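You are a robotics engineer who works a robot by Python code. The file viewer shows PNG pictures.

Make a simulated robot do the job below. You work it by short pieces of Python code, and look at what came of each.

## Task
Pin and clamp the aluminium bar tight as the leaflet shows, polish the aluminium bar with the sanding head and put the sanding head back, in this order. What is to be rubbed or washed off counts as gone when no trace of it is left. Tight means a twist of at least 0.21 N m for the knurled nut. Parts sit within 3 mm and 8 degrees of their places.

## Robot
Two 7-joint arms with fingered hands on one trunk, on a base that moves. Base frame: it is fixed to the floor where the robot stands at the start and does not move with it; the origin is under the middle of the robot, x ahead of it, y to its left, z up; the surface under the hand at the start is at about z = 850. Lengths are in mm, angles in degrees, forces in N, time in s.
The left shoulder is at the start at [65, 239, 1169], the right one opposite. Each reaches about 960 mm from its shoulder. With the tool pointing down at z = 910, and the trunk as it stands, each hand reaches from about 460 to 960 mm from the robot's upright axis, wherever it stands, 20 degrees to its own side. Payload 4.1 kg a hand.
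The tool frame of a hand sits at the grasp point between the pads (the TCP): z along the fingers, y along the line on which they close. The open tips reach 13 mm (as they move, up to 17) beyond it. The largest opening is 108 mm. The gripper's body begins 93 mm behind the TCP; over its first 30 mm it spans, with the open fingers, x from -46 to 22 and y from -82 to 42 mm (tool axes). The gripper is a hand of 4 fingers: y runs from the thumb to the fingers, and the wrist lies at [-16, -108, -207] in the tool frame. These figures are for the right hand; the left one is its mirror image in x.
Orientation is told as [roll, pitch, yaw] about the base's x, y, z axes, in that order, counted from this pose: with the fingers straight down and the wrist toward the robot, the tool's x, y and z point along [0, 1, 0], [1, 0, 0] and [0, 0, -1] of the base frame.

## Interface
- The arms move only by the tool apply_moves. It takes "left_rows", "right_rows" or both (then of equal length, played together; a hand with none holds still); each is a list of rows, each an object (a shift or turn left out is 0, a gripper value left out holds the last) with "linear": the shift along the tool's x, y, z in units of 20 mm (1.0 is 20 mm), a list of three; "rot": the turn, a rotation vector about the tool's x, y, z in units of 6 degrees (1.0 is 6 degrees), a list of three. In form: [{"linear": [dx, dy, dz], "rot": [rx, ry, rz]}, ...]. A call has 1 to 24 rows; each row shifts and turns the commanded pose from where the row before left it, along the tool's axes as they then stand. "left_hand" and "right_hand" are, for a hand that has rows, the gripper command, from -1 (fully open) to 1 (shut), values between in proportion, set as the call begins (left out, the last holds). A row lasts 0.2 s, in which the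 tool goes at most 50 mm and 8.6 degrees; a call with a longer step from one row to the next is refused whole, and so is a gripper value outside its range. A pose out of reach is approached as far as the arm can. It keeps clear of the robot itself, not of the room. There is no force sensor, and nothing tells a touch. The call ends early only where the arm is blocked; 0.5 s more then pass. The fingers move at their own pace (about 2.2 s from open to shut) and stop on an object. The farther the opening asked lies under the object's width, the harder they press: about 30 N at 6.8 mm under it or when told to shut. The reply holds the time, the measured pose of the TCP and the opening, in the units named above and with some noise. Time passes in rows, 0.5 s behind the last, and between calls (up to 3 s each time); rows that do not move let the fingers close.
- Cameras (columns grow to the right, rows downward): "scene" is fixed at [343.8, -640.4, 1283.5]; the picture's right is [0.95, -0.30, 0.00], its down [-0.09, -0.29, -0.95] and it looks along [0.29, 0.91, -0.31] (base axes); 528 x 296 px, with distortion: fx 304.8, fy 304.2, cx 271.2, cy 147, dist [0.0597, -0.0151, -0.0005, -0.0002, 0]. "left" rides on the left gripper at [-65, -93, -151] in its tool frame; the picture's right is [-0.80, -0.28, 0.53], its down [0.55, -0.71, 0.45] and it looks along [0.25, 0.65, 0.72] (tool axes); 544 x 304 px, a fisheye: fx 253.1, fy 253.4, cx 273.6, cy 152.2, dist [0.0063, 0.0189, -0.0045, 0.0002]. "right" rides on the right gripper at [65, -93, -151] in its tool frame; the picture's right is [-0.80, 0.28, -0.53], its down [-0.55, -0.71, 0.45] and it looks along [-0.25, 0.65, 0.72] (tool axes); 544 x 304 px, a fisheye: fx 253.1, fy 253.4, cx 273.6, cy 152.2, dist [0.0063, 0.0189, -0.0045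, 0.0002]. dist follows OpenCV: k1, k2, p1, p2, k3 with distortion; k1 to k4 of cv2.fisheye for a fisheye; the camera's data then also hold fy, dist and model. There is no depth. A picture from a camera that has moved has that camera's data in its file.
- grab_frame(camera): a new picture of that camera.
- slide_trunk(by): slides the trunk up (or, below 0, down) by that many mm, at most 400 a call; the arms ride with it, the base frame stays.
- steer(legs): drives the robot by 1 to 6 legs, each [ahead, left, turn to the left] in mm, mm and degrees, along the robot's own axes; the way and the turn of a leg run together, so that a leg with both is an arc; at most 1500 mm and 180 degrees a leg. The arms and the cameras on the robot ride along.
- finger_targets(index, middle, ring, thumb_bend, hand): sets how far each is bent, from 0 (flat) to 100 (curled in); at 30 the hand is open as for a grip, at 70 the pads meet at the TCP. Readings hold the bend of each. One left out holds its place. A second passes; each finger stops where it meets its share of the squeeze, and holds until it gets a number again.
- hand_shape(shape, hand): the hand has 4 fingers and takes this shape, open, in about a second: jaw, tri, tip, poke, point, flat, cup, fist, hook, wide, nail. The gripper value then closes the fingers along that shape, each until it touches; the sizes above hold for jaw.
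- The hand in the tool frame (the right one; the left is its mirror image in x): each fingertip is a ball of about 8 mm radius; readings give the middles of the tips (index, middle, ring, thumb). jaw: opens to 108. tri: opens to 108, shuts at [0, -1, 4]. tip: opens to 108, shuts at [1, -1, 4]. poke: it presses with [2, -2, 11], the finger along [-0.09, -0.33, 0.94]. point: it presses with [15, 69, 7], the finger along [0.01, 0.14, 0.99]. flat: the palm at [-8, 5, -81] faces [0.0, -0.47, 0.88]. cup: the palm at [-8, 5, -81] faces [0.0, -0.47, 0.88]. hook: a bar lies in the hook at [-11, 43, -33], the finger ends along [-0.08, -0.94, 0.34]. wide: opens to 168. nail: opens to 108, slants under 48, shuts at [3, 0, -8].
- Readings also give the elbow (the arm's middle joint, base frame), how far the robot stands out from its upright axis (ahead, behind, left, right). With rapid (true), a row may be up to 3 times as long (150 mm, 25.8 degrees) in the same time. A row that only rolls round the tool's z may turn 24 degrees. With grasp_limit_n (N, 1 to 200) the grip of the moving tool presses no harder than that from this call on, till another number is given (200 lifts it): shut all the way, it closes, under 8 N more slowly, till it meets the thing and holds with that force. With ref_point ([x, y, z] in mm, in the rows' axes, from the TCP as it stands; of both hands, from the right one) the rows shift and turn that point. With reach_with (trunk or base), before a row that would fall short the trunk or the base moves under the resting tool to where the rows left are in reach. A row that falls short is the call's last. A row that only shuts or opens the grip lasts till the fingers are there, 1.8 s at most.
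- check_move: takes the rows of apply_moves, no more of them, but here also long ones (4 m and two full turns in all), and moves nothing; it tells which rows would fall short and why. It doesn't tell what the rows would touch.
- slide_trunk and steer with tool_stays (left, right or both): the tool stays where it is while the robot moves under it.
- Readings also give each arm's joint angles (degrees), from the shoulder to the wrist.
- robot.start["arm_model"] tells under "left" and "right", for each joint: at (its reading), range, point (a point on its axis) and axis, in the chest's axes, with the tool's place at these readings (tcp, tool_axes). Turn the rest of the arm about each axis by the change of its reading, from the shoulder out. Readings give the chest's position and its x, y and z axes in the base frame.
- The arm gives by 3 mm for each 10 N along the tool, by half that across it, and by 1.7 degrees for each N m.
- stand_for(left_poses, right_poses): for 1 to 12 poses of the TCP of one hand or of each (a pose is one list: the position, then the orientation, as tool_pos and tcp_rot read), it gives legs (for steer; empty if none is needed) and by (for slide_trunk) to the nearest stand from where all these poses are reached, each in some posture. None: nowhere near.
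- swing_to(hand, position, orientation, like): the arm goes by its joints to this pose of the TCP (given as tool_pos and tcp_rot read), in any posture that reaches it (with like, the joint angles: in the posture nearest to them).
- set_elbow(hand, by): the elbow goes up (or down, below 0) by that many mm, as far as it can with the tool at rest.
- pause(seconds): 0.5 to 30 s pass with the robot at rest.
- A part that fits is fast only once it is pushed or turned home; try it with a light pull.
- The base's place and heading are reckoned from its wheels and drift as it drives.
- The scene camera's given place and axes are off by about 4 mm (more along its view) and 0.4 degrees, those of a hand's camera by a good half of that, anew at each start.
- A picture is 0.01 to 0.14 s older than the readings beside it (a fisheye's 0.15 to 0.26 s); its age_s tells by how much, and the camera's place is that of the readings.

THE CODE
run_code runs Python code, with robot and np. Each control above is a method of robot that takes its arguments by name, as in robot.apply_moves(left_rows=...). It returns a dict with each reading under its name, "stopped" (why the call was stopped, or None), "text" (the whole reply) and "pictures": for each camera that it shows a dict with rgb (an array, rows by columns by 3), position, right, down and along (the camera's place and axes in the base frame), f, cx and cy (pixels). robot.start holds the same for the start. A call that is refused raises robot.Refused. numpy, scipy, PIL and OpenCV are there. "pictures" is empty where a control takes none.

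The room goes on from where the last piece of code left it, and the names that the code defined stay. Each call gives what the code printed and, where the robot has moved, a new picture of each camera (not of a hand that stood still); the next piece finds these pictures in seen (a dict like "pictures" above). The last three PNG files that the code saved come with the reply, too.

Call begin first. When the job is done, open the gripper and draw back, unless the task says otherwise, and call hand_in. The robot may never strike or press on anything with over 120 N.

Request:
begin()

```text
The code runs in /workdir/runs/start0.
time_s: 0.0
left_tool_pos: [408.9, 537.8, 1205.5]
left_tcp_rot: [-0.1, 0.1, 0.1]
left_gripper_width: 107.8
left_shape: jaw
left_bend: [30.0, 30.0, 30.0, 30.0]
left_fingertips: [[-8.5, 60.6, 3.8], [10.1, 62.0, 4.3], [28.4, 62.1, -0.5], [7.3, -61.2, 2.6]]
left_joint angles: [-13.3, 87.5, 58.9, 123.0, 95.9, -97.1, 28.7]
left_elbow: [58.7, 623.9, 1176.6]
right_tool_pos: [635.9, 43.9, 1187.8]
right_tcp_rot: [-0.2, 0.1, 0.0]
right_gripper_width: 107.9
right_shape: jaw
right_bend: [30.0, 30.0, 30.0, 30.0]
right_fingertips: [[9.6, 61.2, 3.9], [-9.6, 61.9, 4.9], [-27.6, 62.0, -0.6], [-6.9, -61.4, 2.4]]
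right_joint angles: [104.0, 35.3, -60.9, 81.1, -109.0, 94.3, -114.7]
right_elbow: [447.8, -290.2, 1322.7]
trunk travel left (down, up): [-675.0, 265.0]
robot x, y, heading: [-0.6, -0.6, 0.3]
stands out: [719.0, 289.0, 695.0, 360.0]
chest position: [3.9, 2.4, 1167.9]
chest axes: [[1.0, 0.0, -0.0033], [0.0, 1.0, -0.0021], [0.0033, 0.0021, 1.0]]
at 0 s; pictures: scene, right, left
```

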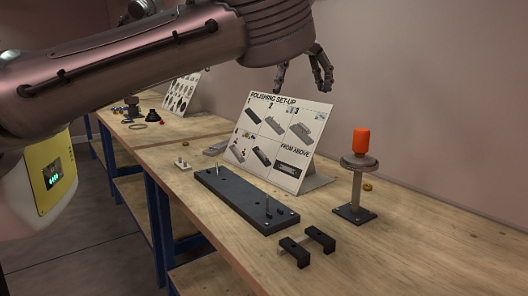

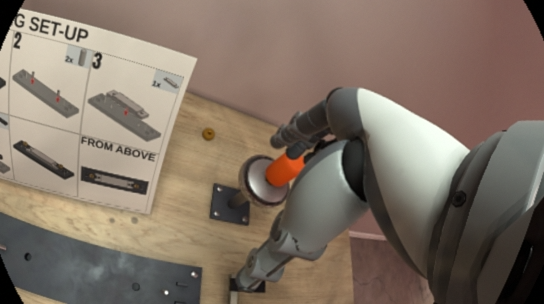

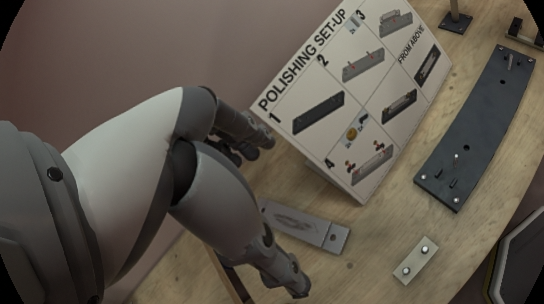

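```python
from PIL import Image
import numpy as np, cv2
print(robot.start.keys())
for k,p in robot.start['pictures'].items():
    print(k,{a:b for a,b in p.items() if a!='rgb'})
    Image.fromarray(p['rgb']).resize((p['rgb'].shape[1]*3,p['rgb'].shape[0]*3),Image.BICUBIC).save(f'{k}.png')
print(robot.start['arm_model'])
print([m for m in dir(robot) if not m.startswith('_')])
```

```text
dict_keys(['stopped', 'text', 'time_s', 'left_tool_pos', 'left_tcp_rot', 'left_gripper_width', 'left_shape', 'left_bend', 'left_fingertips', 'left_joint angles', 'left_elbow', 'right_tool_pos', 'right_tcp_rot', 'right_gripper_width', 'right_shape', 'right_bend', 'right_fingertips', 'right_joint angles', 'right_elbow', 'trunk travel left (down, up)', 'robot x, y, heading', 'stands out', 'chest position', 'chest axes', 'pictures', 'arm_model'])
scene {'position': array([ 343.8, -640.4, 1283.5]), 'right': array([ 0.9538, -0.3003,  0.    ]), 'down': array([-0.0927, -0.2946, -0.9511]), 'along': array([ 0.2856,  0.9072, -0.3088]), 'f': 304.8, 'cx': 271.2, 'cy': 147.0, 'fy': 304.2, 'dist': array([ 0.0597, -0.0151, -0.0005, -0.0002,  0.    ]), 'model': 'radial', 'age_s': 0.087}
right {'position': array([ 544.3,  109.4, 1340.5]), 'right': array([ 0.2834, -0.7967,  0.5338]), 'down': array([-0.7061, -0.55  , -0.4461]), 'along': array([ 0.649 , -0.2504, -0.7184]), 'f': 253.1, 'cx': 273.6, 'cy': 152.2, 'fy': 253.4, 'dist': array([ 0.0063,  0.0189, -0.0045,  0.0002]), 'model': 'fisheye', 'age_s': 0.239}
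left {'position': array([ 315.6,  471.9, 1356.3]), 'right': array([-0.2853, -0.798 , -0.5309]), 'down': array([-0.7065,  0.5494, -0.4462]), 'along': array([ 0.6477,  0.2478, -0.7204]), 'f': 253.1, 'cx': 273.6, 'cy': 152.2, 'fy': 253.4, 'dist': array([ 0.0063,  0.0189, -0.0045,  0.0002]), 'model': 'fisheye', 'age_s': 0.202}
{'left': {'at': [-13.3, 87.49, 58.88, 123.02, 95.89, -97.11, 28.66], 'range': [[-66.0, 170.0], [-23.0, 147.0], [-147.0, 147.0], [2.0, 144.0], [-164.0, 164.0], [-115.0, 115.0], [-172.0, 172.0]], 'point': [[66.2, 163.2, 0.9], [61.2, 236.6, 1.6], [52.3, 351.0, -2.3], [53.2, 620.6, 11.6], [128.1, 597.7, 89.2], [291.6, 547.6, 248.5], [324.9, 547.7, 204.8]], 'axis': [[0.001, -0.9547, -0.2975], [0.9739, 0.0685, -0.2165], [0.0774, -0.9964, 0.0333], [0.7234, 0.0332, -0.6896], [-0.6174, 0.4781, -0.6247], [-0.3815, -0.8765, -0.2937], [-0.6061, -0.0026, 0.7954]], 'slides': [False, False, False, False, False, False, False], 'tcp': [401.0, 532.0, 42.1], 'tool_axes': [[0.0, 1.0, 0.0033], [1.0, -0.0001, 0.0054], [0.0054, 0.0033, -1.0]]}, 'right': {'at': [103.95, 35.31, -60.92, 81.14, -108.97, 94.32, -114.69], 'range': [[-66.0, 170.0], [-23.0, 147.0], [-147.0, 147.0], [2.0, 144.0], [-164.0, 164.0], [-115.0, 115.0], [-172.0, 172.0]], 'point': [[66.2, -168.1, 0.2], [87.2, -233.8, 25.9], [193.0, -260.2, 61.9], [444.6, -291.9, 154.4], [502.8, -208.1, 196.1], [519.8, 22.4, 231.1], [553.2, 22.6, 187.4]], 'axis': [[-0.001, -0.956, 0.2935], [0.2441, -0.2848, -0.927], [0.9214, -0.2301, 0.3133], [-0.3604, -0.2034, 0.9104], [0.2858, 0.9049, 0.3153], [-0.7226, 0.4197, -0.5493], [0.6061, 0.0025, -0.7954]], 'slides': [False, False, False, False, False, False, False], 'tcp': [629.2, 39.3, 24.8], 'tool_axes': [[0.0001, 1.0, 0.0032], [1.0, -0.0002, 0.0054], [0.0054, 0.0032, -1.0]]}}
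['Refused', 'start']
at 0 s; pictures: scene.png, right.png, left.png
```

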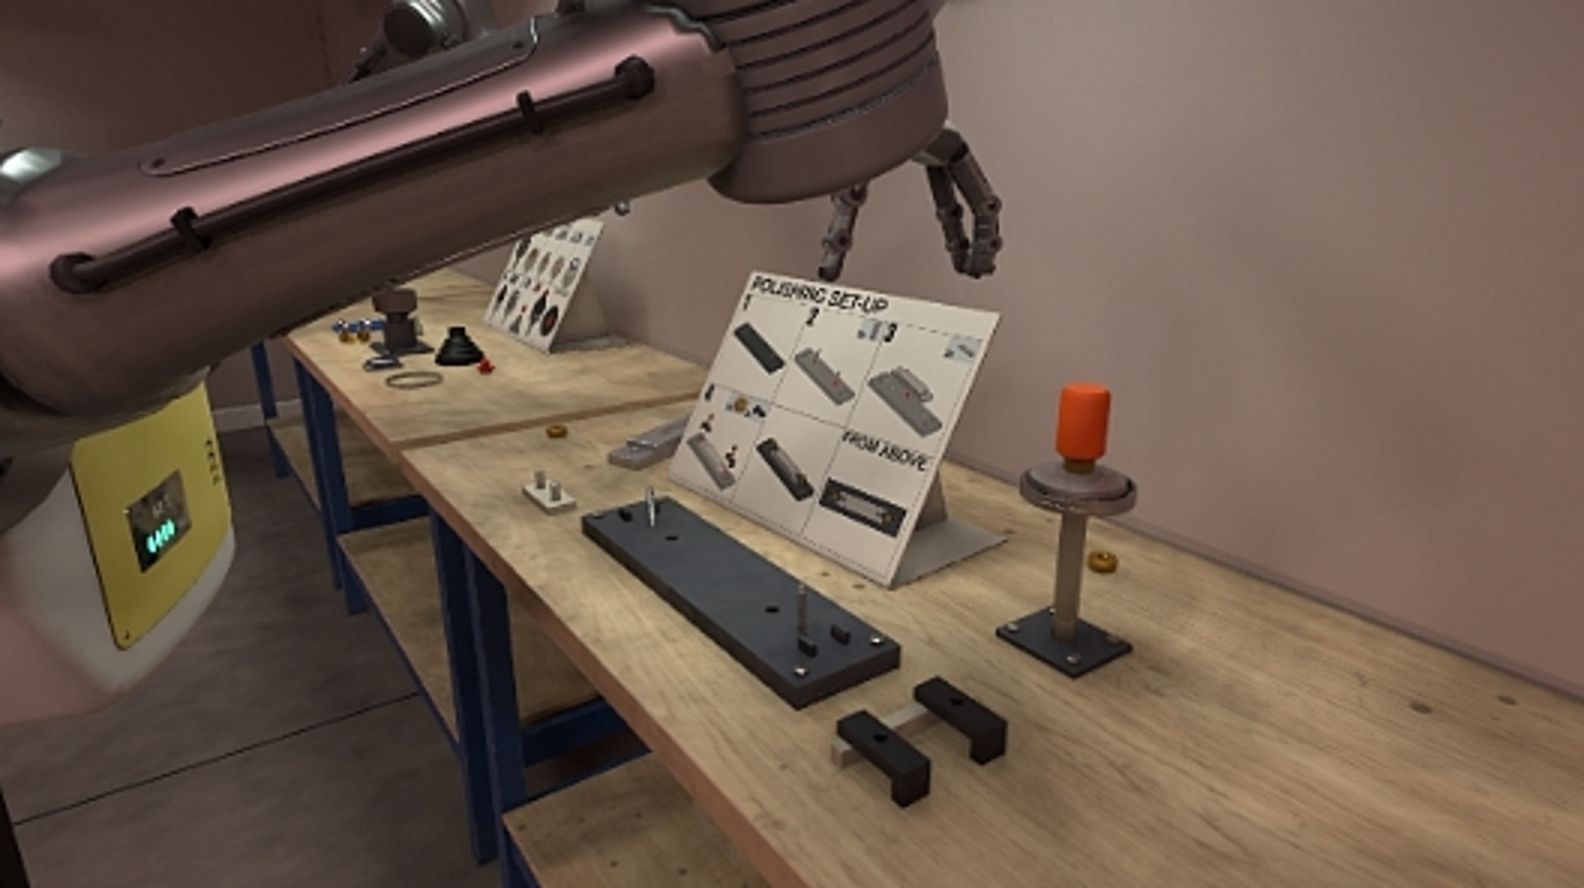

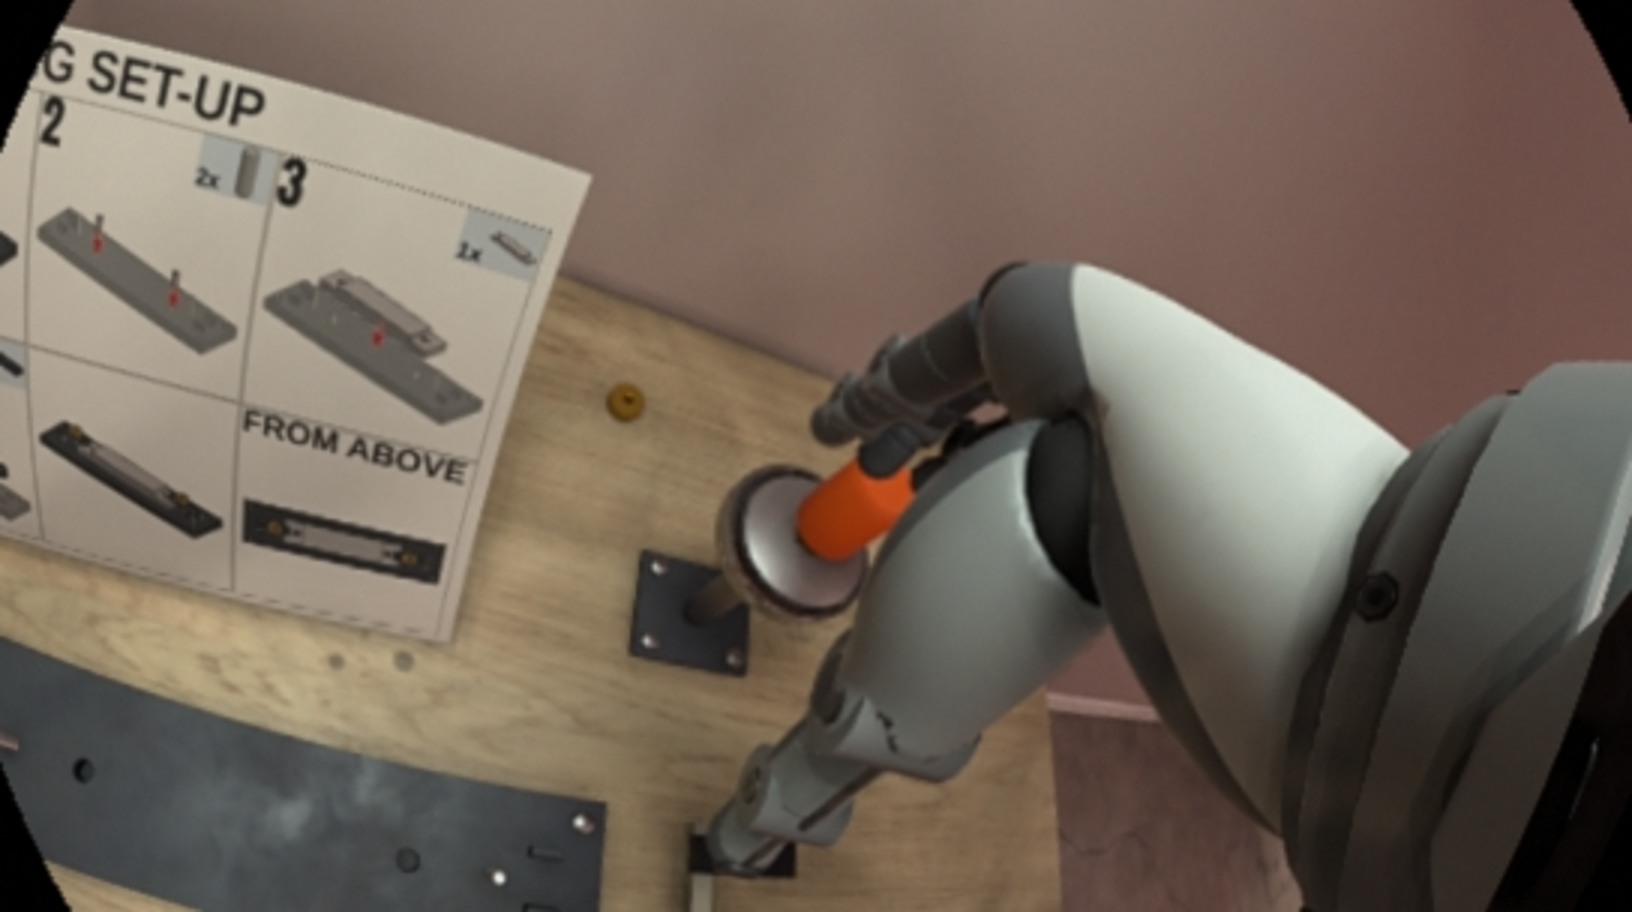

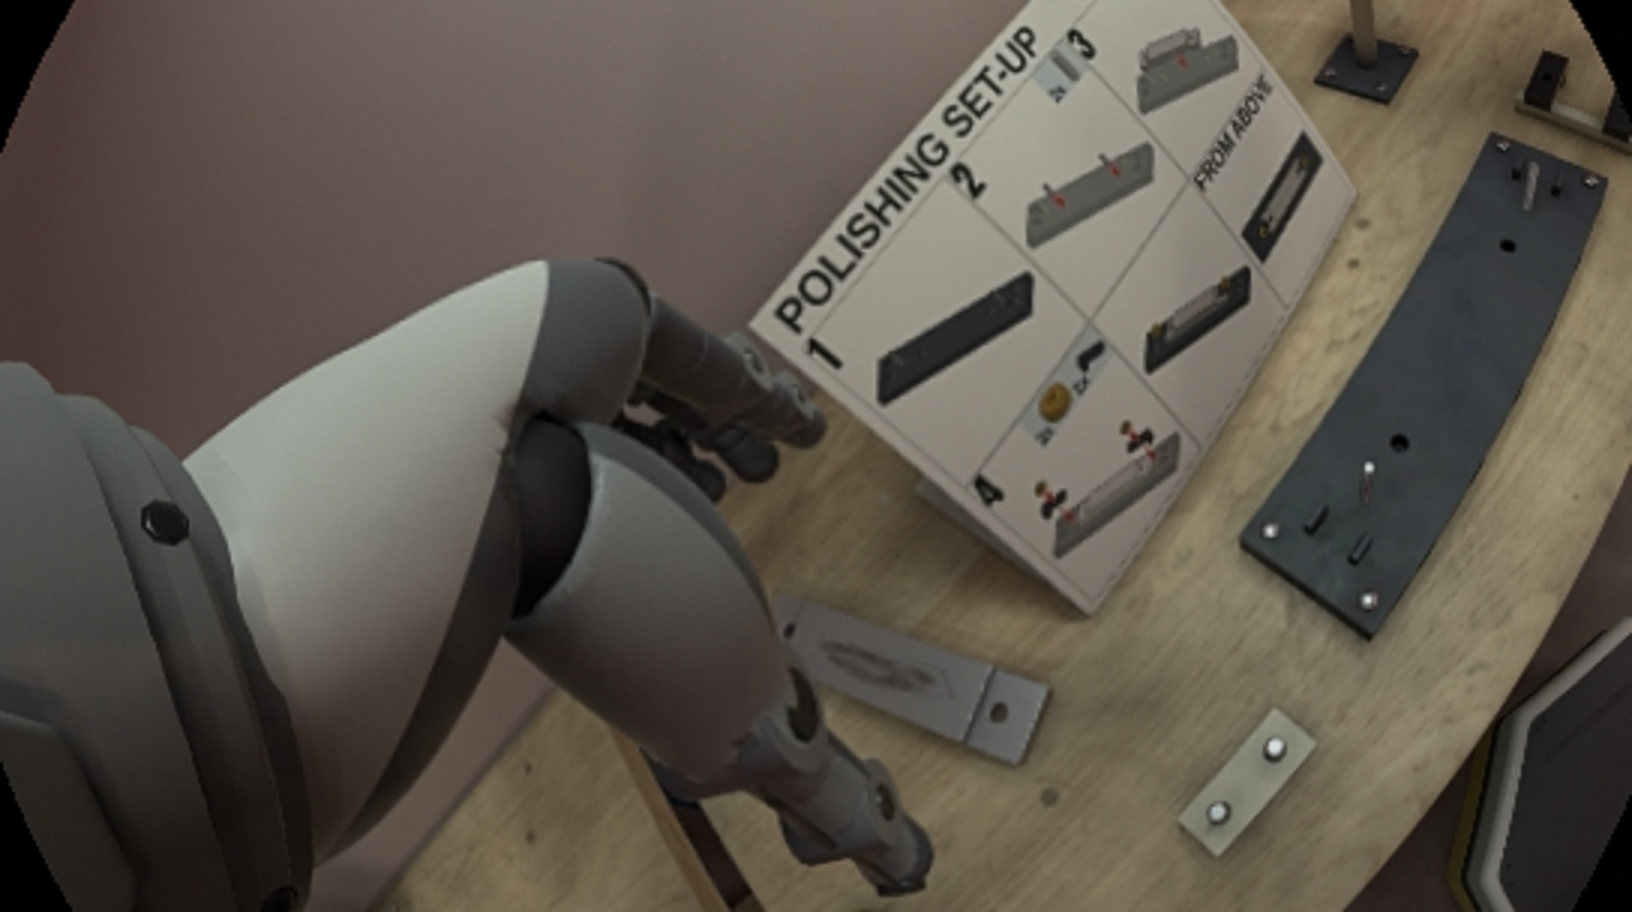

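```python
from scipy.spatial.transform import Rotation as Rot
from scipy.optimize import least_squares
from PIL import ImageDraw
np.set_printoptions(precision=2,suppress=True,linewidth=160)
R0=np.array([[0,1,0],[1,0,0],[0,0,-1.]]).T
def rpy2R(r): return Rot.from_euler('xyz',r,degrees=True).as_matrix()@R0
def R2rpy(R): return Rot.from_matrix(R@R0.T).as_euler('xyz',degrees=True)
def camR(p): return np.array([p['right'],p['down'],p['along']]).T
def K(p): return np.array([[p['f'],0,p['cx']],[0,p['fy'],p['cy']],[0,0,1.]])
def ray(p,uv):
    uv=np.array(uv,float).reshape(-1,1,2)
    if p['model']=='fisheye':
        x=(uv[:,0,0]-p['cx'])/p['f']; y=(uv[:,0,1]-p['cy'])/p['fy']
        rd=np.hypot(x,y); th=rd.copy(); k=p['dist']
        for i in range(20):
            f=th*(1+k[0]*th**2+k[1]*th**4+k[2]*th**6+k[3]*th**8)-rd
            th-=f/(1+3*k[0]*th**2+5*k[1]*th**4+7*k[2]*th**6+9*k[3]*th**8)
        s=np.sin(th)/np.maximum(rd,1e-9)
        d=np.c_[x*s,y*s,np.cos(th)]
    else:
        n=cv2.undistortPoints(uv,K(p),np.array(p['dist']))[:,0]
        d=np.c_[n,np.ones(len(n))]
    d=d@camR(p).T
    d/=np.linalg.norm(d,axis=1)[:,None]
    return d[0] if len(d)==1 else d
def proj(p,P):
    P=np.array(P,float); one=P.ndim==1; P=P.reshape(-1,3)
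    c=(P-p['position'])@camR(p)
    if p['model']=='fisheye':
        r=np.hypot(c[:,0],c[:,1]); th=np.arctan2(r,c[:,2]); k=p['dist']
        rd=th*(1+k[0]*th**2+k[1]*th**4+k[2]*th**6+k[3]*th**8)
        s=rd/np.maximum(r,1e-9)
        o=np.c_[p['cx']+p['f']*c[:,0]*s,p['cy']+p['fy']*c[:,1]*s]
    else:
        x=c[:,0]/c[:,2];y=c[:,1]/c[:,2];k=p['dist'];r2=x*x+y*y
        g=1+k[0]*r2+k[1]*r2**2+k[4]*r2**3
        o=np.c_[p['cx']+p['f']*(x*g+2*k[2]*x*y+k[3]*(r2+2*x*x)),p['cy']+p['fy']*(y*g+k[2]*(r2+2*y*y)+2*k[3]*x*y)]
    return o[0] if one else o
def onz(p,uv,z):
    d=ray(p,uv); return p['position']+d*((z-p['position'][2])/d[...,2])[...,None]
def tri(obs):
    A=np.zeros((3,3));b=np.zeros(3)
    for p,uv in obs:
        d=ray(p,uv);M=np.eye(3)-np.outer(d,d);A+=M;b+=M@p['position']
    X=np.linalg.solve(A,b)
    return X,[round(float(np.linalg.norm(proj(p,X)-uv)),2) for p,uv in obs]
S0=robot.start['pictures']
def u3(a,b): return ((a+.5)/3-.5,(b+.5)/3-.5)
s,r,l=S0['scene'],S0['right'],S0['left']
print('hole R',tri([(s,u3(771,609)),(r,u3(408,860)),(l,u3(1508,246))]))
print('hole L',tri([(s,u3(671,538)),(r,u3(84,770)),(l,u3(1399,442))]))
print('stud R top',tri([(s,u3(802,585)),(r,u3(498,877)),(l,u3(1531,164))]))
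print('stud L top',tri([(s,u3(651,488)),(l,u3(1369,467))]))
print('nut R',tri([(s,u3(1102,558)),(r,u3(626,401))]))
print('pin1',tri([(s,u3(555,484)),(l,u3(1275,747))]))
print('pin2',tri([(s,u3(540,473)),(l,u3(1217,812))]))
print('nut L',onz(s,u3(556,430),858))
print('bar hole',onz(l,u3(998,712),862),onz(l,u3(790,630),862))
print('clamps',onz(s,u3(879,737),875),onz(s,u3(957,701),875))
print('leaflet',tri([(s,u3(1000,313)),(r,u3(592,176))]),tri([(s,u3(752,272)),(l,u3(750,324))]),tri([(s,u3(889,587)),(r,u3(452,641)),(l,u3(1357,192))]),onz(l,u3(1090,615),850))
print('stand',tri([(s,u3(1065,635)),(r,u3(700,612)),(l,u3(1365,62))]))
print('head',tri([(s,u3(1080,455)),(r,u3(828,530))]))
print('table edge',onz(s,u3(403,452),850),onz(s,u3(800,880),850),onz(s,u3(1580,700),850))
```

```text
hole R (array([536.3 ,  85.43, 878.69]), [2.02, 4.08, 0.81])
hole L (array([474.48, 267.78, 878.6 ]), [2.09, 4.44, 0.69])
stud R top (array([552.43,  42.44, 922.11]), [1.87, 3.41, 0.4])
stud L top (array([456.18, 313.04, 924.32]), [0.28, 0.53])
nut R (array([899.81, 111.11, 869.27]), [0.8, 1.08])
pin1 (array([358.03, 446.27, 892.26]), [0.3, 0.61])
pin2 (array([342.39, 492.7 , 892.12]), [0.39, 0.8])
nut L [370.16 788.84 858.  ]
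bar hole [476.21 592.66 862.  ] [622.27 724.13 862.  ]
clamps [ 558.26 -114.23  875.  ] [631.93 -90.16 875.  ]
leaflet (array([ 798.42,  179.65, 1122.73]), [0.37, 0.84]) (array([ 634.56,  562.03, 1121.61]), [0.06, 0.19]) (array([667.95, 124.44, 862.79]), [1.69, 3.57, 0.8]) [508.   506.73 850.  ]
stand (array([780.08, -12.36, 865.89]), [1.4, 2.17, 0.37])
head (array([ 775.66,  -13.54, 1037.2 ]), [0.9, 1.39])
table edge [153.84 768.78 850.  ] [ 473.09 -199.87  850.  ] [1129.98 -195.67  850.  ]
at 0 s; pictures: none, as the robot has not moved
```

```python
import pickle,os
last=dict(robot.start)
def meas(h,r=None):
    r=r or last
    return np.array(r[h+'_tool_pos'],float),rpy2R(r[h+'_tcp_rot'])
cmd={h:meas(h) for h in('left','right')}
def upd(r):
    global last
    for k,v in r.items():
        if k!='pictures': last[k]=v
    if r.get('stopped'): print('STOPPED:',r['stopped'])
    return r
def sync(h): cmd[h]=meas(h)
def mkrows(p0,Ra,p1,Rb,step=30,rstep=7,n=None):
    rv=Rot.from_matrix(Ra.T@Rb).as_rotvec()
    if n is None: n=max(1,int(np.ceil(np.linalg.norm(p1-p0)/step-1e-6)),int(np.ceil(np.degrees(np.linalg.norm(rv))/rstep-1e-6)))
    rows=[];R=Ra.copy();d=(p1-p0)/n;dR=Rot.from_rotvec(rv/n).as_matrix()
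    for i in range(n):
        rows.append({'linear':[float(x) for x in R.T@d/20],'rot':[float(x) for x in np.degrees(rv/n)/6]})
        R=R@dR
    return rows
ZERO={'linear':[0,0,0],'rot':[0,0,0]}
def play(h,rows,grip=None,**kw):
    r=None
    for i in range(0,len(rows),24):
        a={h+'_rows':rows[i:i+24]}
        if grip is not None and i==0: a[h+'_hand']=float(grip)
        r=upd(robot.apply_moves(**a,**kw))
        if r['stopped']: break
    return r
def go(h,p=None,R=None,step=30,rstep=7,grip=None,quiet=False,**kw):
    p0,Ra=cmd[h]
    p=p0 if p is None else np.array(p,float)
    if R is None: R=Ra
    elif np.ndim(R)==1: R=rpy2R(R)
    r=play(h,mkrows(p0,Ra,p,R,step,rstep),grip,**kw)
    cmd[h]=(p,R)
    pm,Rm=meas(h)
    er=np.degrees(Rot.from_matrix(Rm@R.T).as_rotvec())
    if r['stopped'] or np.linalg.norm(pm-p)>15:
        print(r['text']); sync(h)
    if not quiet: print(h,'t',last['time_s'],'at',pm,'rpy',np.array(last[h+'_tcp_rot']),'err',pm-p,er,'w',last[h+'_gripper_width'])
    return r
def chk(h,p,R):
    if np.ndim(R)==1: R=rpy2R(R)
    p0,Ra=cmd[h]
    rows=mkrows(p0,Ra,np.array(p,float),R,n=8)
    return robot.check_move(**{h+'_rows':rows})['text']
PICS=[]
def grab(c):
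    r=upd(robot.grab_frame(camera=c)); p=dict(r['pictures'][c]); p['cam']=c
    if c!='scene': p['tool']=meas(c)
    PICS.append(p); p['id']=len(PICS)-1
    return p
def show(p,name='a.png',sc=3,box=None,pts=None,gamma=1.0):
    im=p['rgb'] if isinstance(p,dict) else p
    if gamma!=1: im=(255*(im/255.)**gamma).astype(np.uint8)
    x0,y0,x1,y1=box or (0,0,im.shape[1],im.shape[0])
    I=Image.fromarray(im[y0:y1,x0:x1]); I=I.resize((I.width*sc,I.height*sc),Image.BICUBIC)
    if pts is not None:
        d=ImageDraw.Draw(I)
        for q in np.reshape(pts,(-1,2)):
            a,b=(q[0]-x0+.5)*sc,(q[1]-y0+.5)*sc
            d.line([a-4,b,a+4,b],fill=(0,255,0));d.line([a,b-4,a,b+4],fill=(0,255,0))
    I.save(name)
print(chk('right',[560,170,1130],[0,0,18]))
print(chk('right',[520,200,1100],[0,-20,35]))
r=robot.grab_frame(camera='right'); print(r.keys()); print(r['text'])
```

```text
every row is in reach
right fingertips at the last pose, as now bent (base frame): [[615.0, 197.0, 1128.0], [622.0, 179.0, 1128.0], [627.0, 162.0, 1132.0], [504.0, 144.0, 1129.0]]
every row is in reach
right fingertips at the last pose, as now bent (base frame): [[563.0, 240.0, 1119.0], [574.0, 225.0, 1119.0], [584.0, 210.0, 1123.0], [478.0, 161.0, 1079.0]]
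dict_keys(['stopped', 'text', 'taken', 'pictures'])
taken
at 0 s; pictures: scene
```

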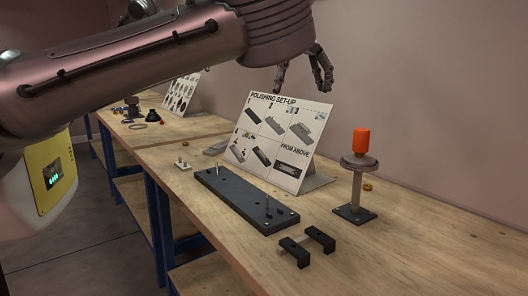

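```python
go('right',[560,130,1130],[0,0,30])
p=grab('right'); show(p,'a.png')
go('right',[540,190,1060],[0,-10,40])
p=grab('right'); show(p,'b.png')
```

```text
right t 2.1 at [ 559.1  129.8 1131.1] rpy [ 0.1  0.  29.9] err [-0.9 -0.2  1.1] [ 0.09  0.05 -0.1 ] w 107.9
right t 3.4 at [ 539.5  190.6 1062.4] rpy [ -0.1 -10.   39.9] err [-0.5  0.6  2.4] [-0.08 -0.06 -0.12] w 107.9
at 3 s; pictures: scene, right, a.png, b.png
```

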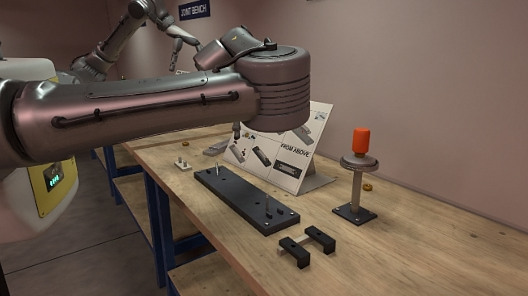

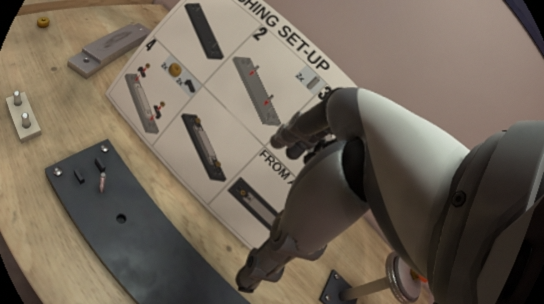

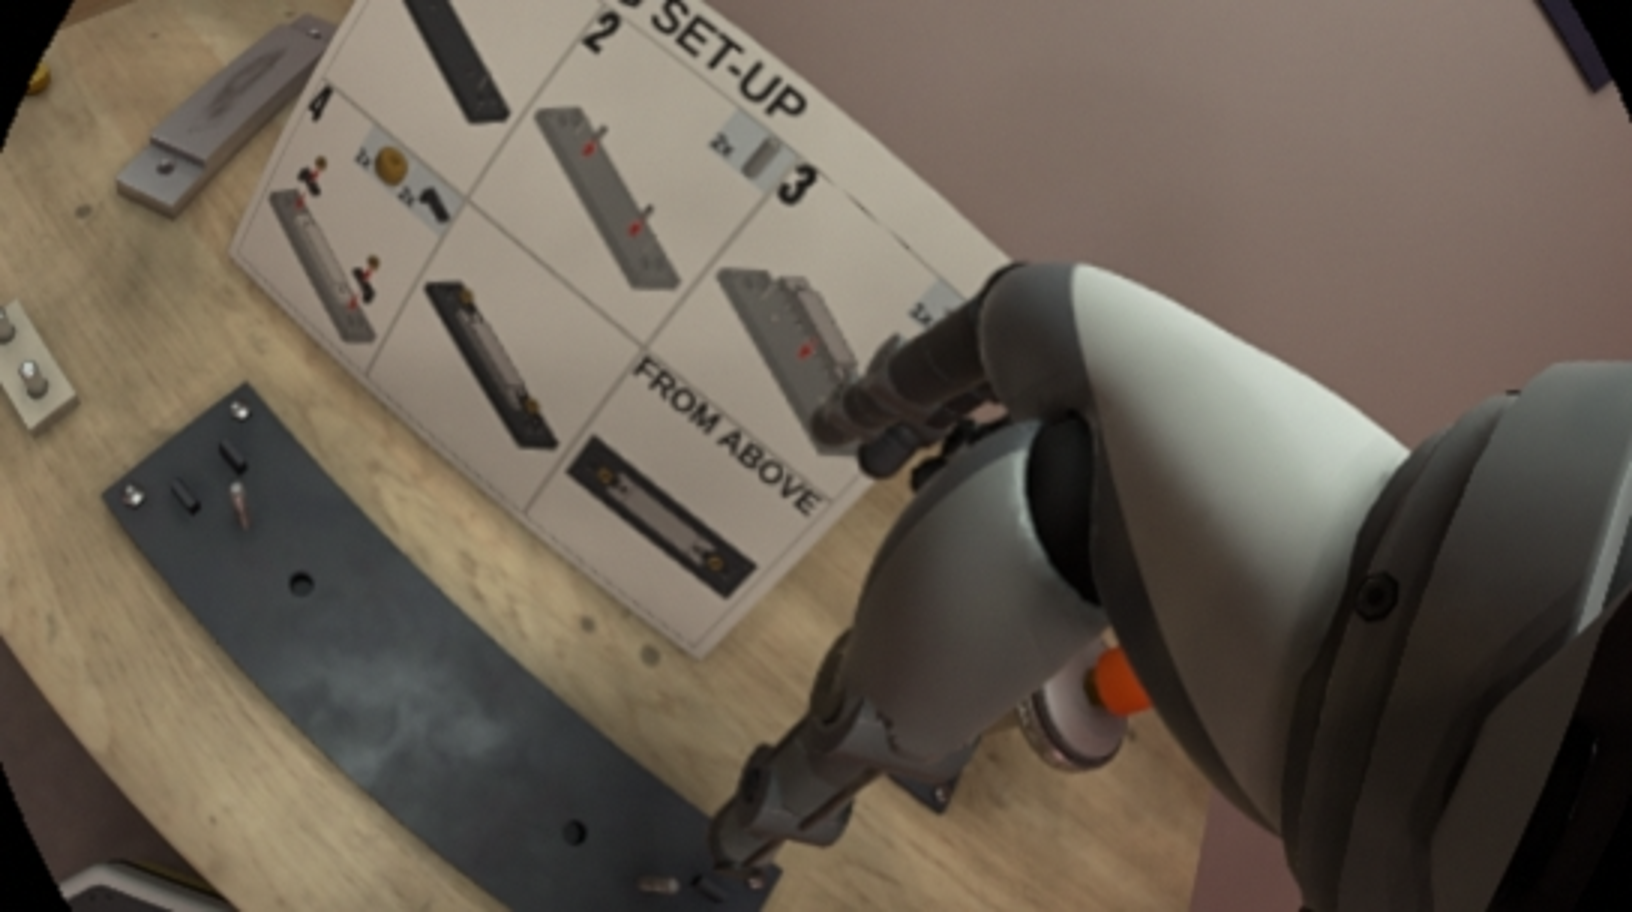

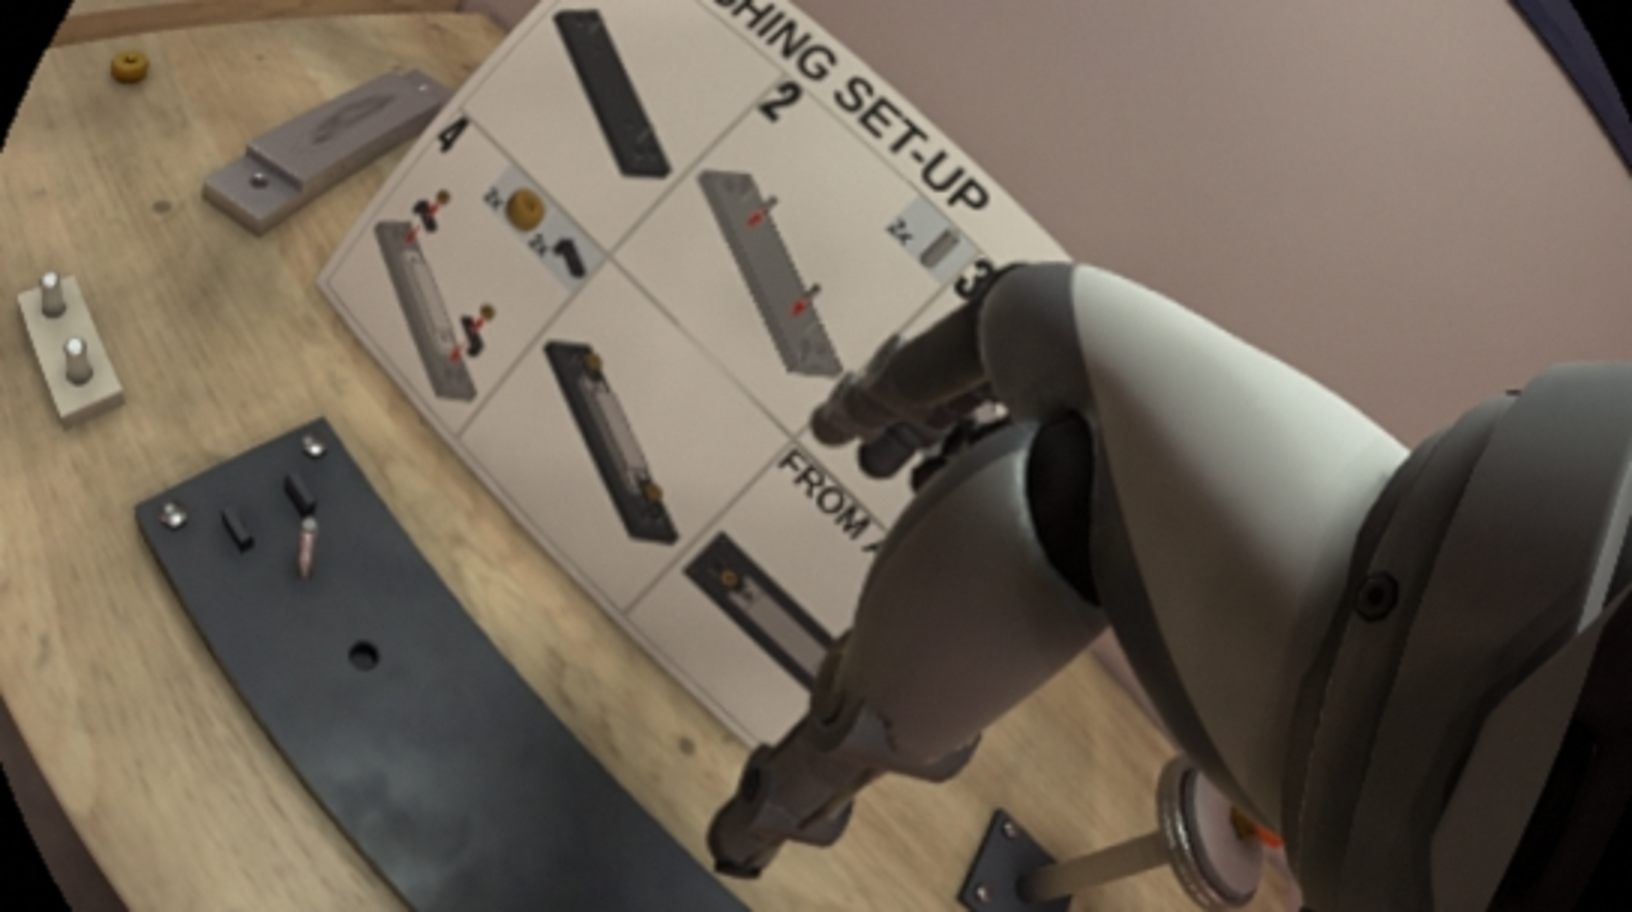

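```python
import time
t0=time.time()
ps=[robot.grab_frame(camera='right')['pictures']['right'] for i in range(8)]
print(time.time()-t0)
print(np.array([np.r_[p['position'],p['along']*1000,p['age_s']] for p in ps]))
A=np.array([p['rgb'] for p in ps],float); print(A.std(0).mean())
show(A.mean(0).astype(np.uint8),'a.png',sc=6,box=(90,30,330,200))
r=upd(robot.pause(seconds=0.5)); print(r['text'])
```

```text
10.899331331253052
[[ 407.8   164.1  1195.    747.7   299.7  -592.5     0.25]
 [ 407.8   164.1  1195.    747.7   299.7  -592.5     0.25]
 [ 407.8   164.1  1195.    747.7   299.7  -592.5     0.25]
 [ 407.8   164.1  1195.    747.7   299.7  -592.5     0.25]
 [ 407.8   164.1  1195.    747.7   299.7  -592.5     0.25]
 [ 407.8   164.1  1195.    747.7   299.7  -592.5     0.25]
 [ 407.8   164.1  1195.    747.7   299.7  -592.5     0.25]
 [ 407.8   164.1  1195.    747.7   299.7  -592.5     0.25]]
4.940469079105341
time_s: 3.9
left_tool_pos: [408.8, 537.6, 1205.1]
left_tcp_rot: [-0.1, 0.1, 0.1]
left_gripper_width: 107.8
left_shape: jaw
left_bend: [30.0, 30.0, 30.0, 30.0]
left_fingertips: [[-8.5, 60.6, 3.8], [10.1, 62.0, 4.3], [28.4, 62.1, -0.5], [7.3, -61.2, 2.6]]
left_joint angles: [-13.1, 87.9, 59.0, 122.7, 96.2, -97.3, 28.8]
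left_elbow: [57.9, 622.2, 1179.8]
right_tool_pos: [539.4, 190.3, 1062.5]
right_tcp_rot: [0.0, -10.1, 39.8]
right_gripper_width: 107.9
right_shape: jaw
right_bend: [30.0, 30.0, 30.0, 30.0]
right_fingertips: [[9.6, 61.2, 3.9], [-9.6, 61.9, 4.9], [-27.6, 62.0, -0.6], [-6.9, -61.4, 2.4]]
right_joint angles: [93.4, 25.5, -62.9, 98.7, -121.1, 71.1, -123.6]
right_elbow: [470.6, -248.8, 1231.1]
trunk travel left (down, up): [-675.0, 265.0]
robot x, y, heading: [-0.6, -0.6, 0.3]
stands out: [618.0, 289.0, 696.0, 320.0]
chest position: [3.7, 3.4, 1165.4]
chest axes: [[1.0, 0.0, -0.0032], [0.0, 1.0, -0.0025], [0.0032, 0.0025, 1.0]]
at 4 s; pictures: scene, a.png
```

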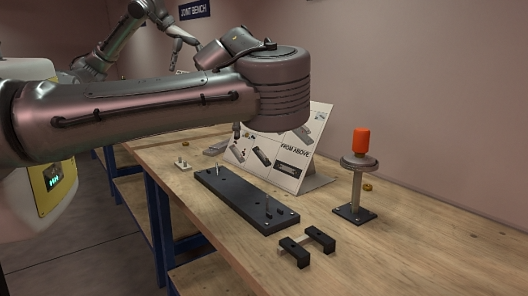

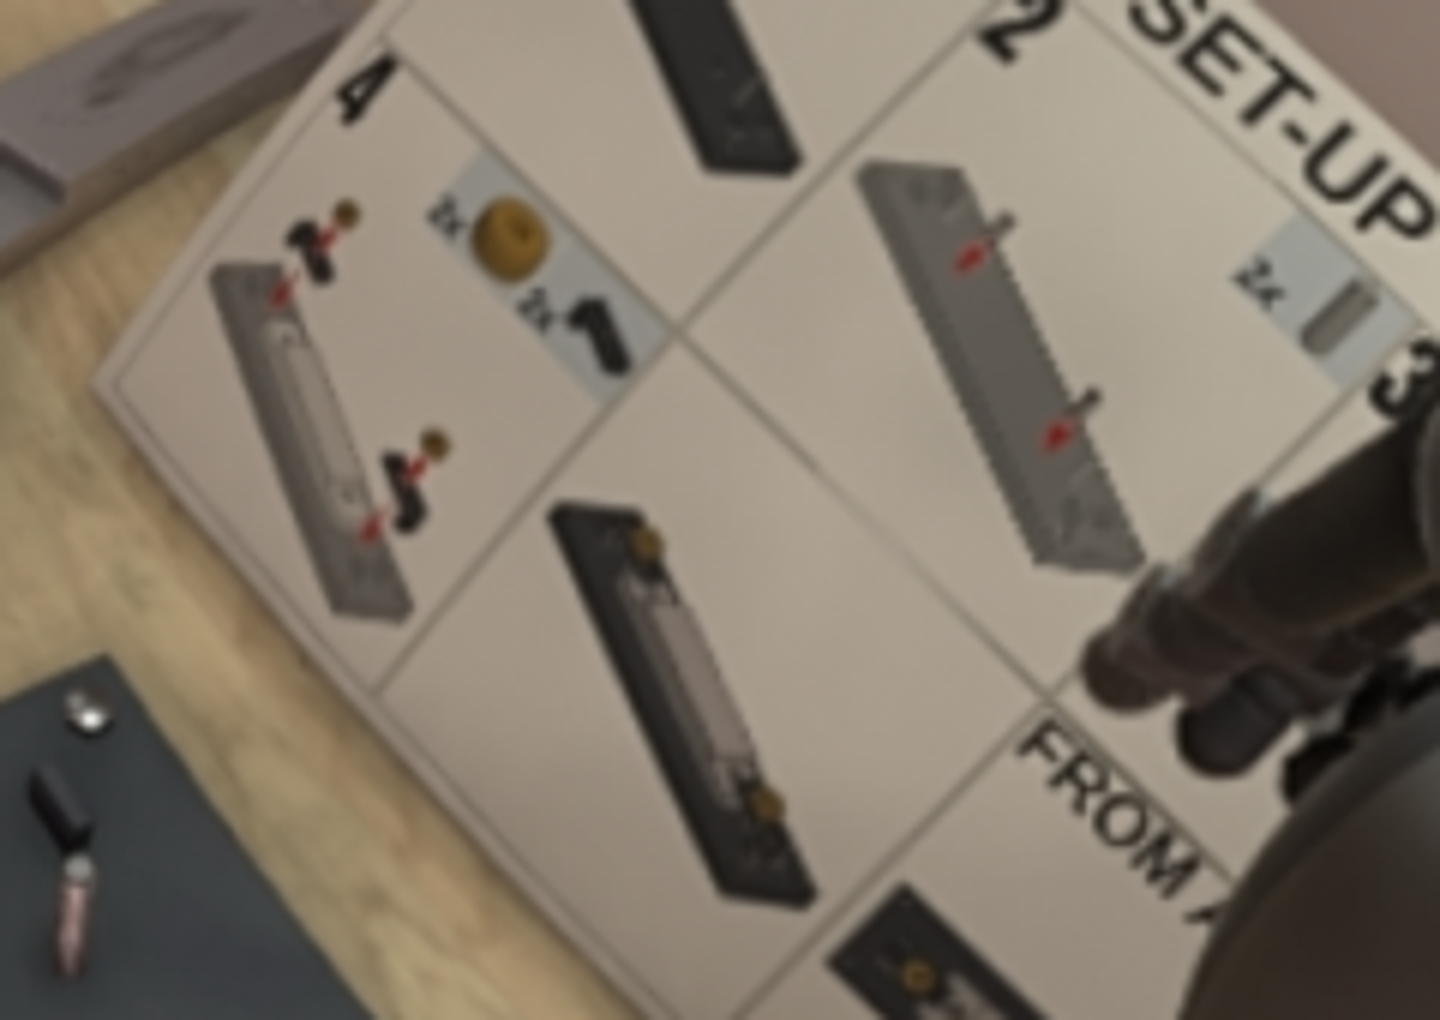

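```python
TH=18.7
U=np.array([np.cos(np.radians(TH)),np.sin(np.radians(TH)),0]);V=np.array([-U[1],U[0],0]);Z=np.array([0,0,1.])
def T(u,v,z): return u*U+v*V+z*Z
def iT(P): P=np.array(P); return np.stack([P@U,P@V,P@Z],-1)
def settle(h,n=2):
    P=[];Rs=[]
    for i in range(n):
        upd(robot.pause(seconds=0.5)); p,R=meas(h);P.append(p);Rs.append(R)
    return np.mean(P,0),Rot.from_matrix(np.array(Rs)).mean().as_matrix()
def snap(h,n=2):
    tp=settle(h,n); p=grab(h); p['tool_last']=p['tool']; p['tool']=tp; p['shape']=last[h+'_shape']; p['w']=last[h+'_gripper_width']
    return p
def sheet(ps,name,cols=2,sc=1.5):
    ims=[cv2.resize(p['rgb'],None,fx=sc,fy=sc,interpolation=cv2.INTER_CUBIC) for p in ps]
    for im,p in zip(ims,ps): cv2.putText(im,str(p.get('id','')),(10,25),0,.8,(0,255,0),2)
    while len(ims)%cols: ims.append(ims[0]*0)
    Image.fromarray(np.vstack([np.hstack(ims[i:i+cols]) for i in range(0,len(ims),cols)])).save(name)
CR=[]
for P,rp in [(T(560,20,1020),[0,0,40]),(T(560,-60,1000),[0,0,18]),(T(550,-150,1000),[0,10,18]),(T(560,-190,990),[0,0,55]),(T(560,-250,990),[0,0,20]),(T(560,-340,990),[0,0,20])]:
    go('right',P,rp); CR.append(snap('right'))
sheet(CR,'a.png')
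```

```text
right t 4.7 at [ 523.6  198.  1022.4] rpy [ 0.1 -0.1 39.9] err [-0.43 -0.49  2.4 ] [ 0.14 -0.01 -0.1 ] w 107.9
right t 6.9 at [ 550.6  121.9 1001.8] rpy [ 0.5  0.  17.6] err [ 0.93 -0.81  1.8 ] [ 0.48  0.15 -0.4 ] w 107.9
right t 9.2 at [ 569.1   35.5 1001.2] rpy [ 0.1 10.  18. ] err [0.04 1.24 1.2 ] [ 0.09  0.03 -0.02] w 107.9
right t 11.7 at [590.5  -0.1 992. ] rpy [ 0.2 -0.2 54.9] err [-0.85  0.33  2.  ] [ 0.28  0.05 -0.1 ] w 107.9
right t 14.1 at [611.7 -56.3 993.1] rpy [ 0.2 -0.4 19.9] err [1.11 0.96 3.1 ] [ 0.32 -0.31 -0.1 ] w 107.9
right t 16.0 at [ 639.8 -142.8  993.2] rpy [ 0.2 -0.4 20.1] err [ 0.35 -0.29  3.2 ] [ 0.33 -0.31  0.1 ] w 107.9
at 17 s; pictures: scene, right, a.png
```

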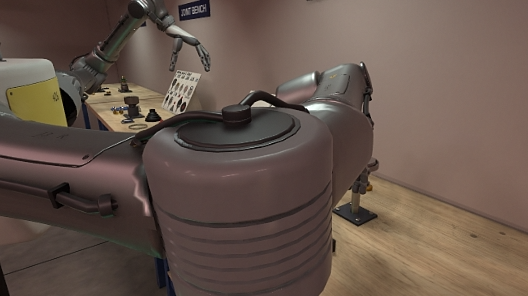

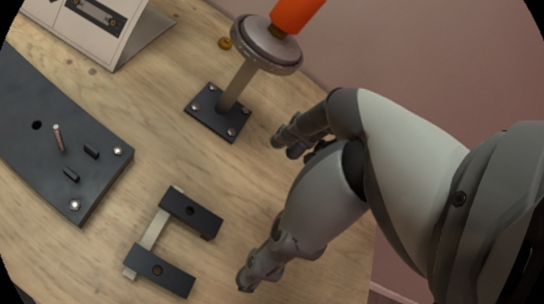

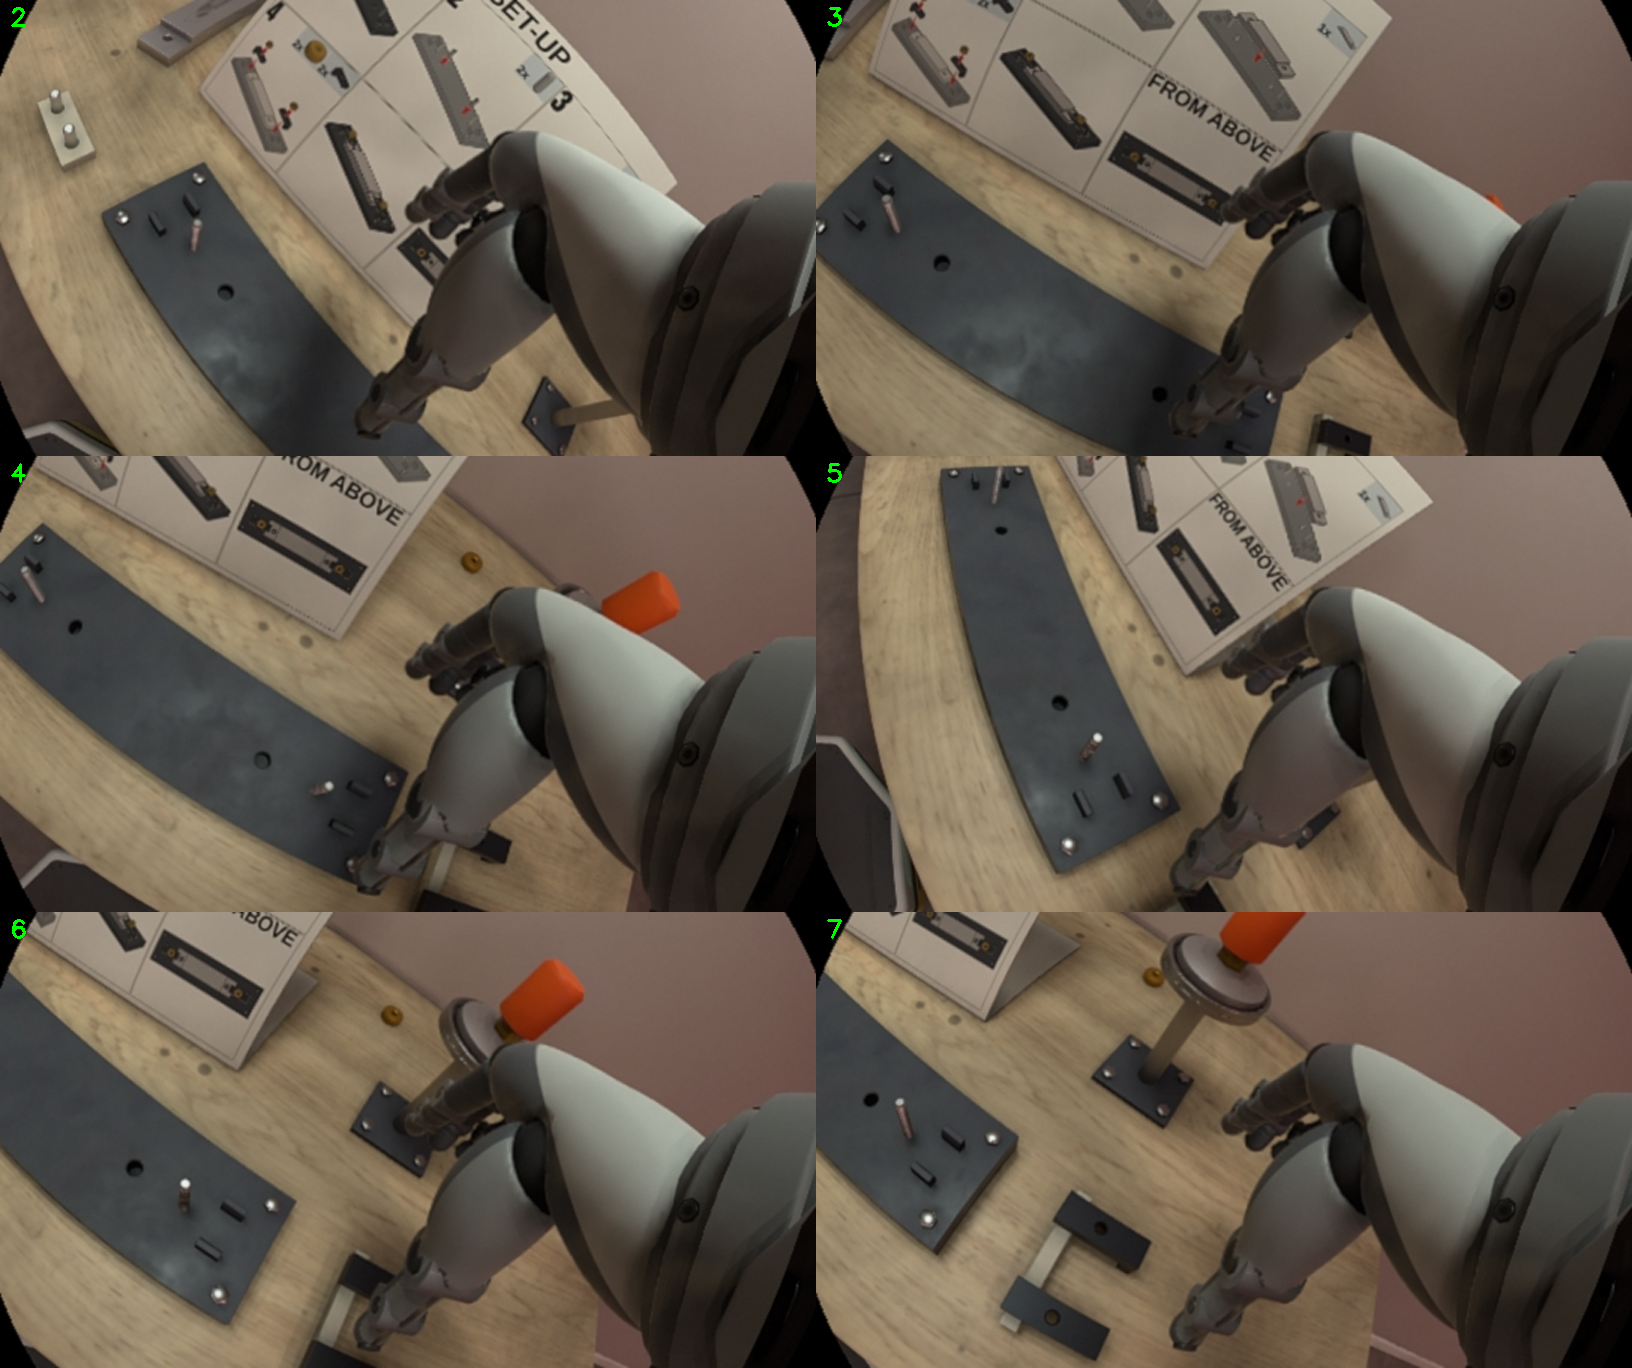

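```python
print(last['right_elbow'],last['right_joint angles'])
for P,rp in [(T(560,-260,1050),[0,0,60]),(T(560,-200,1080),[0,0,-10])]:
    print(chk('right',P,rp))
go('right',T(550,-270,1040),[0,0,60]); CR.append(snap('right')); print(last['right_elbow'],last['right_joint angles'])
go('right',T(540,-250,1100),[0,0,20]); CR.append(snap('right')); print(last['right_elbow'],last['right_joint angles'])
sync('left')
CL=[]
for P,rp in [(T(560,440,1080),[0,0,18]),(T(560,330,1010),[0,0,18]),(T(560,230,1000),[0,0,0])]:
    print(chk('left',P,rp))
```

```text
[380.2, -485.5, 1196.5] [75.3, 61.4, -61.8, 102.1, -110.2, 65.3, -139.7]
right hand would fall short: row 6, 7, 8 (row 6: joint 7 at its end (1 is at the shoulder); short by 6.0 mm and 2.0 degrees; another posture of the arm reaches the last pose; with reach_with the robot looks for a place from which the rows are in reach)
right fingertips at the last pose, as now bent (base frame): [[636.0, -10.0, 1048.0], [653.0, -18.0, 1048.0], [669.0, -27.0, 1052.0], [589.0, -123.0, 1049.0]]
every row is in reach
right fingertips at the last pose, as now bent (base frame): [[656.0, -12.0, 1077.0], [654.0, -31.0, 1077.0], [651.0, -49.0, 1081.0], [533.0, -7.0, 1079.0]]
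time_s: 18.6
left_tool_pos: [408.9, 537.7, 1205.7]
left_tcp_rot: [-0.1, 0.1, 0.1]
left_gripper_width: 107.8
left_shape: jaw
left_bend: [30.0, 30.0, 30.0, 30.0]
left_fingertips: [[-8.5, 60.6, 3.8], [10.1, 62.0, 4.3], [28.4, 62.1, -0.5], [7.3, -61.2, 2.6]]
left_joint angles: [-12.9, 88.3, 59.2, 122.0, 96.6, -97.5, 28.5]
left_elbow: [60.1, 623.1, 1177.7]
right_tool_pos: [617.1, -99.3, 1026.9]
right_tcp_rot: [0.0, 0.2, 47.4]
right_gripper_width: 107.9
right_shape: jaw
right_bend: [30.0, 30.0, 30.0, 30.0]
right_fingertips: [[9.6, 61.2, 3.9], [-9.6, 61.9, 4.9], [-27.6, 62.0, -0.6], [-6.9, -61.4, 2.4]]
right_joint angles: [76.8, 59.4, -60.6, 97.8, -91.7, 60.8, -172.2]
right_elbow: [390.9, -475.0, 1196.9]
right hand out of reach, approached as far as the arm can: row 5 (row 5: joint 7 at its end (1 is at the shoulder); short by 13.0 mm and 6.0 degrees)
right joints allow a turn about the tool's z of: [360.0, 0.0]
trunk travel left (down, up): [-670.0, 270.0]
robot x, y, heading: [-0.6, -0.6, 0.3]
stands out: [696.0, 289.0, 694.0, 549.0]
chest position: [4.2, 2.0, 1160.3]
chest axes: [[1.0, 0.0, -0.0031], [0.0, 1.0, -0.0012], [0.0031, 0.0012, 1.0]]
right t 18.6 at [ 617.1  -99.3 1026.9] rpy [ 0.   0.2 47.4] err [  9.57 -19.89 -13.1 ] [ -0.16   0.12 -12.6 ] w 107.9
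[390.9, -475.0, 1196.9] [76.8, 59.4, -60.6, 97.8, -91.7, 60.8, -172.1]
right t 21.0 at [ 591.2  -65.4 1099.3] rpy [ 0.4 -0.4 20. ] err [-0.45 -1.73 -0.7 ] [ 0.51 -0.24  0.  ] w 107.9
[406.2, -438.9, 1268.5] [91.4, 56.8, -63.2, 105.4, -103.2, 75.7, -128.7]
every row is in reach
left fingertips at the last pose, as now bent (base frame): [[449.0, 606.0, 1078.0], [444.0, 624.0, 1078.0], [439.0, 641.0, 1082.0], [328.0, 584.0, 1079.0]]
every row is in reach
left fingertips at the last pose, as now bent (base frame): [[485.0, 502.0, 1007.0], [480.0, 520.0, 1007.0], [474.0, 537.0, 1011.0], [364.0, 479.0, 1009.0]]
every row is in reach
left fingertips at the last pose, as now bent (base frame): [[516.0, 388.0, 997.0], [517.0, 407.0, 997.0], [518.0, 425.0, 1001.0], [394.0, 404.0, 999.0]]
at 22 s; pictures: scene, right
```

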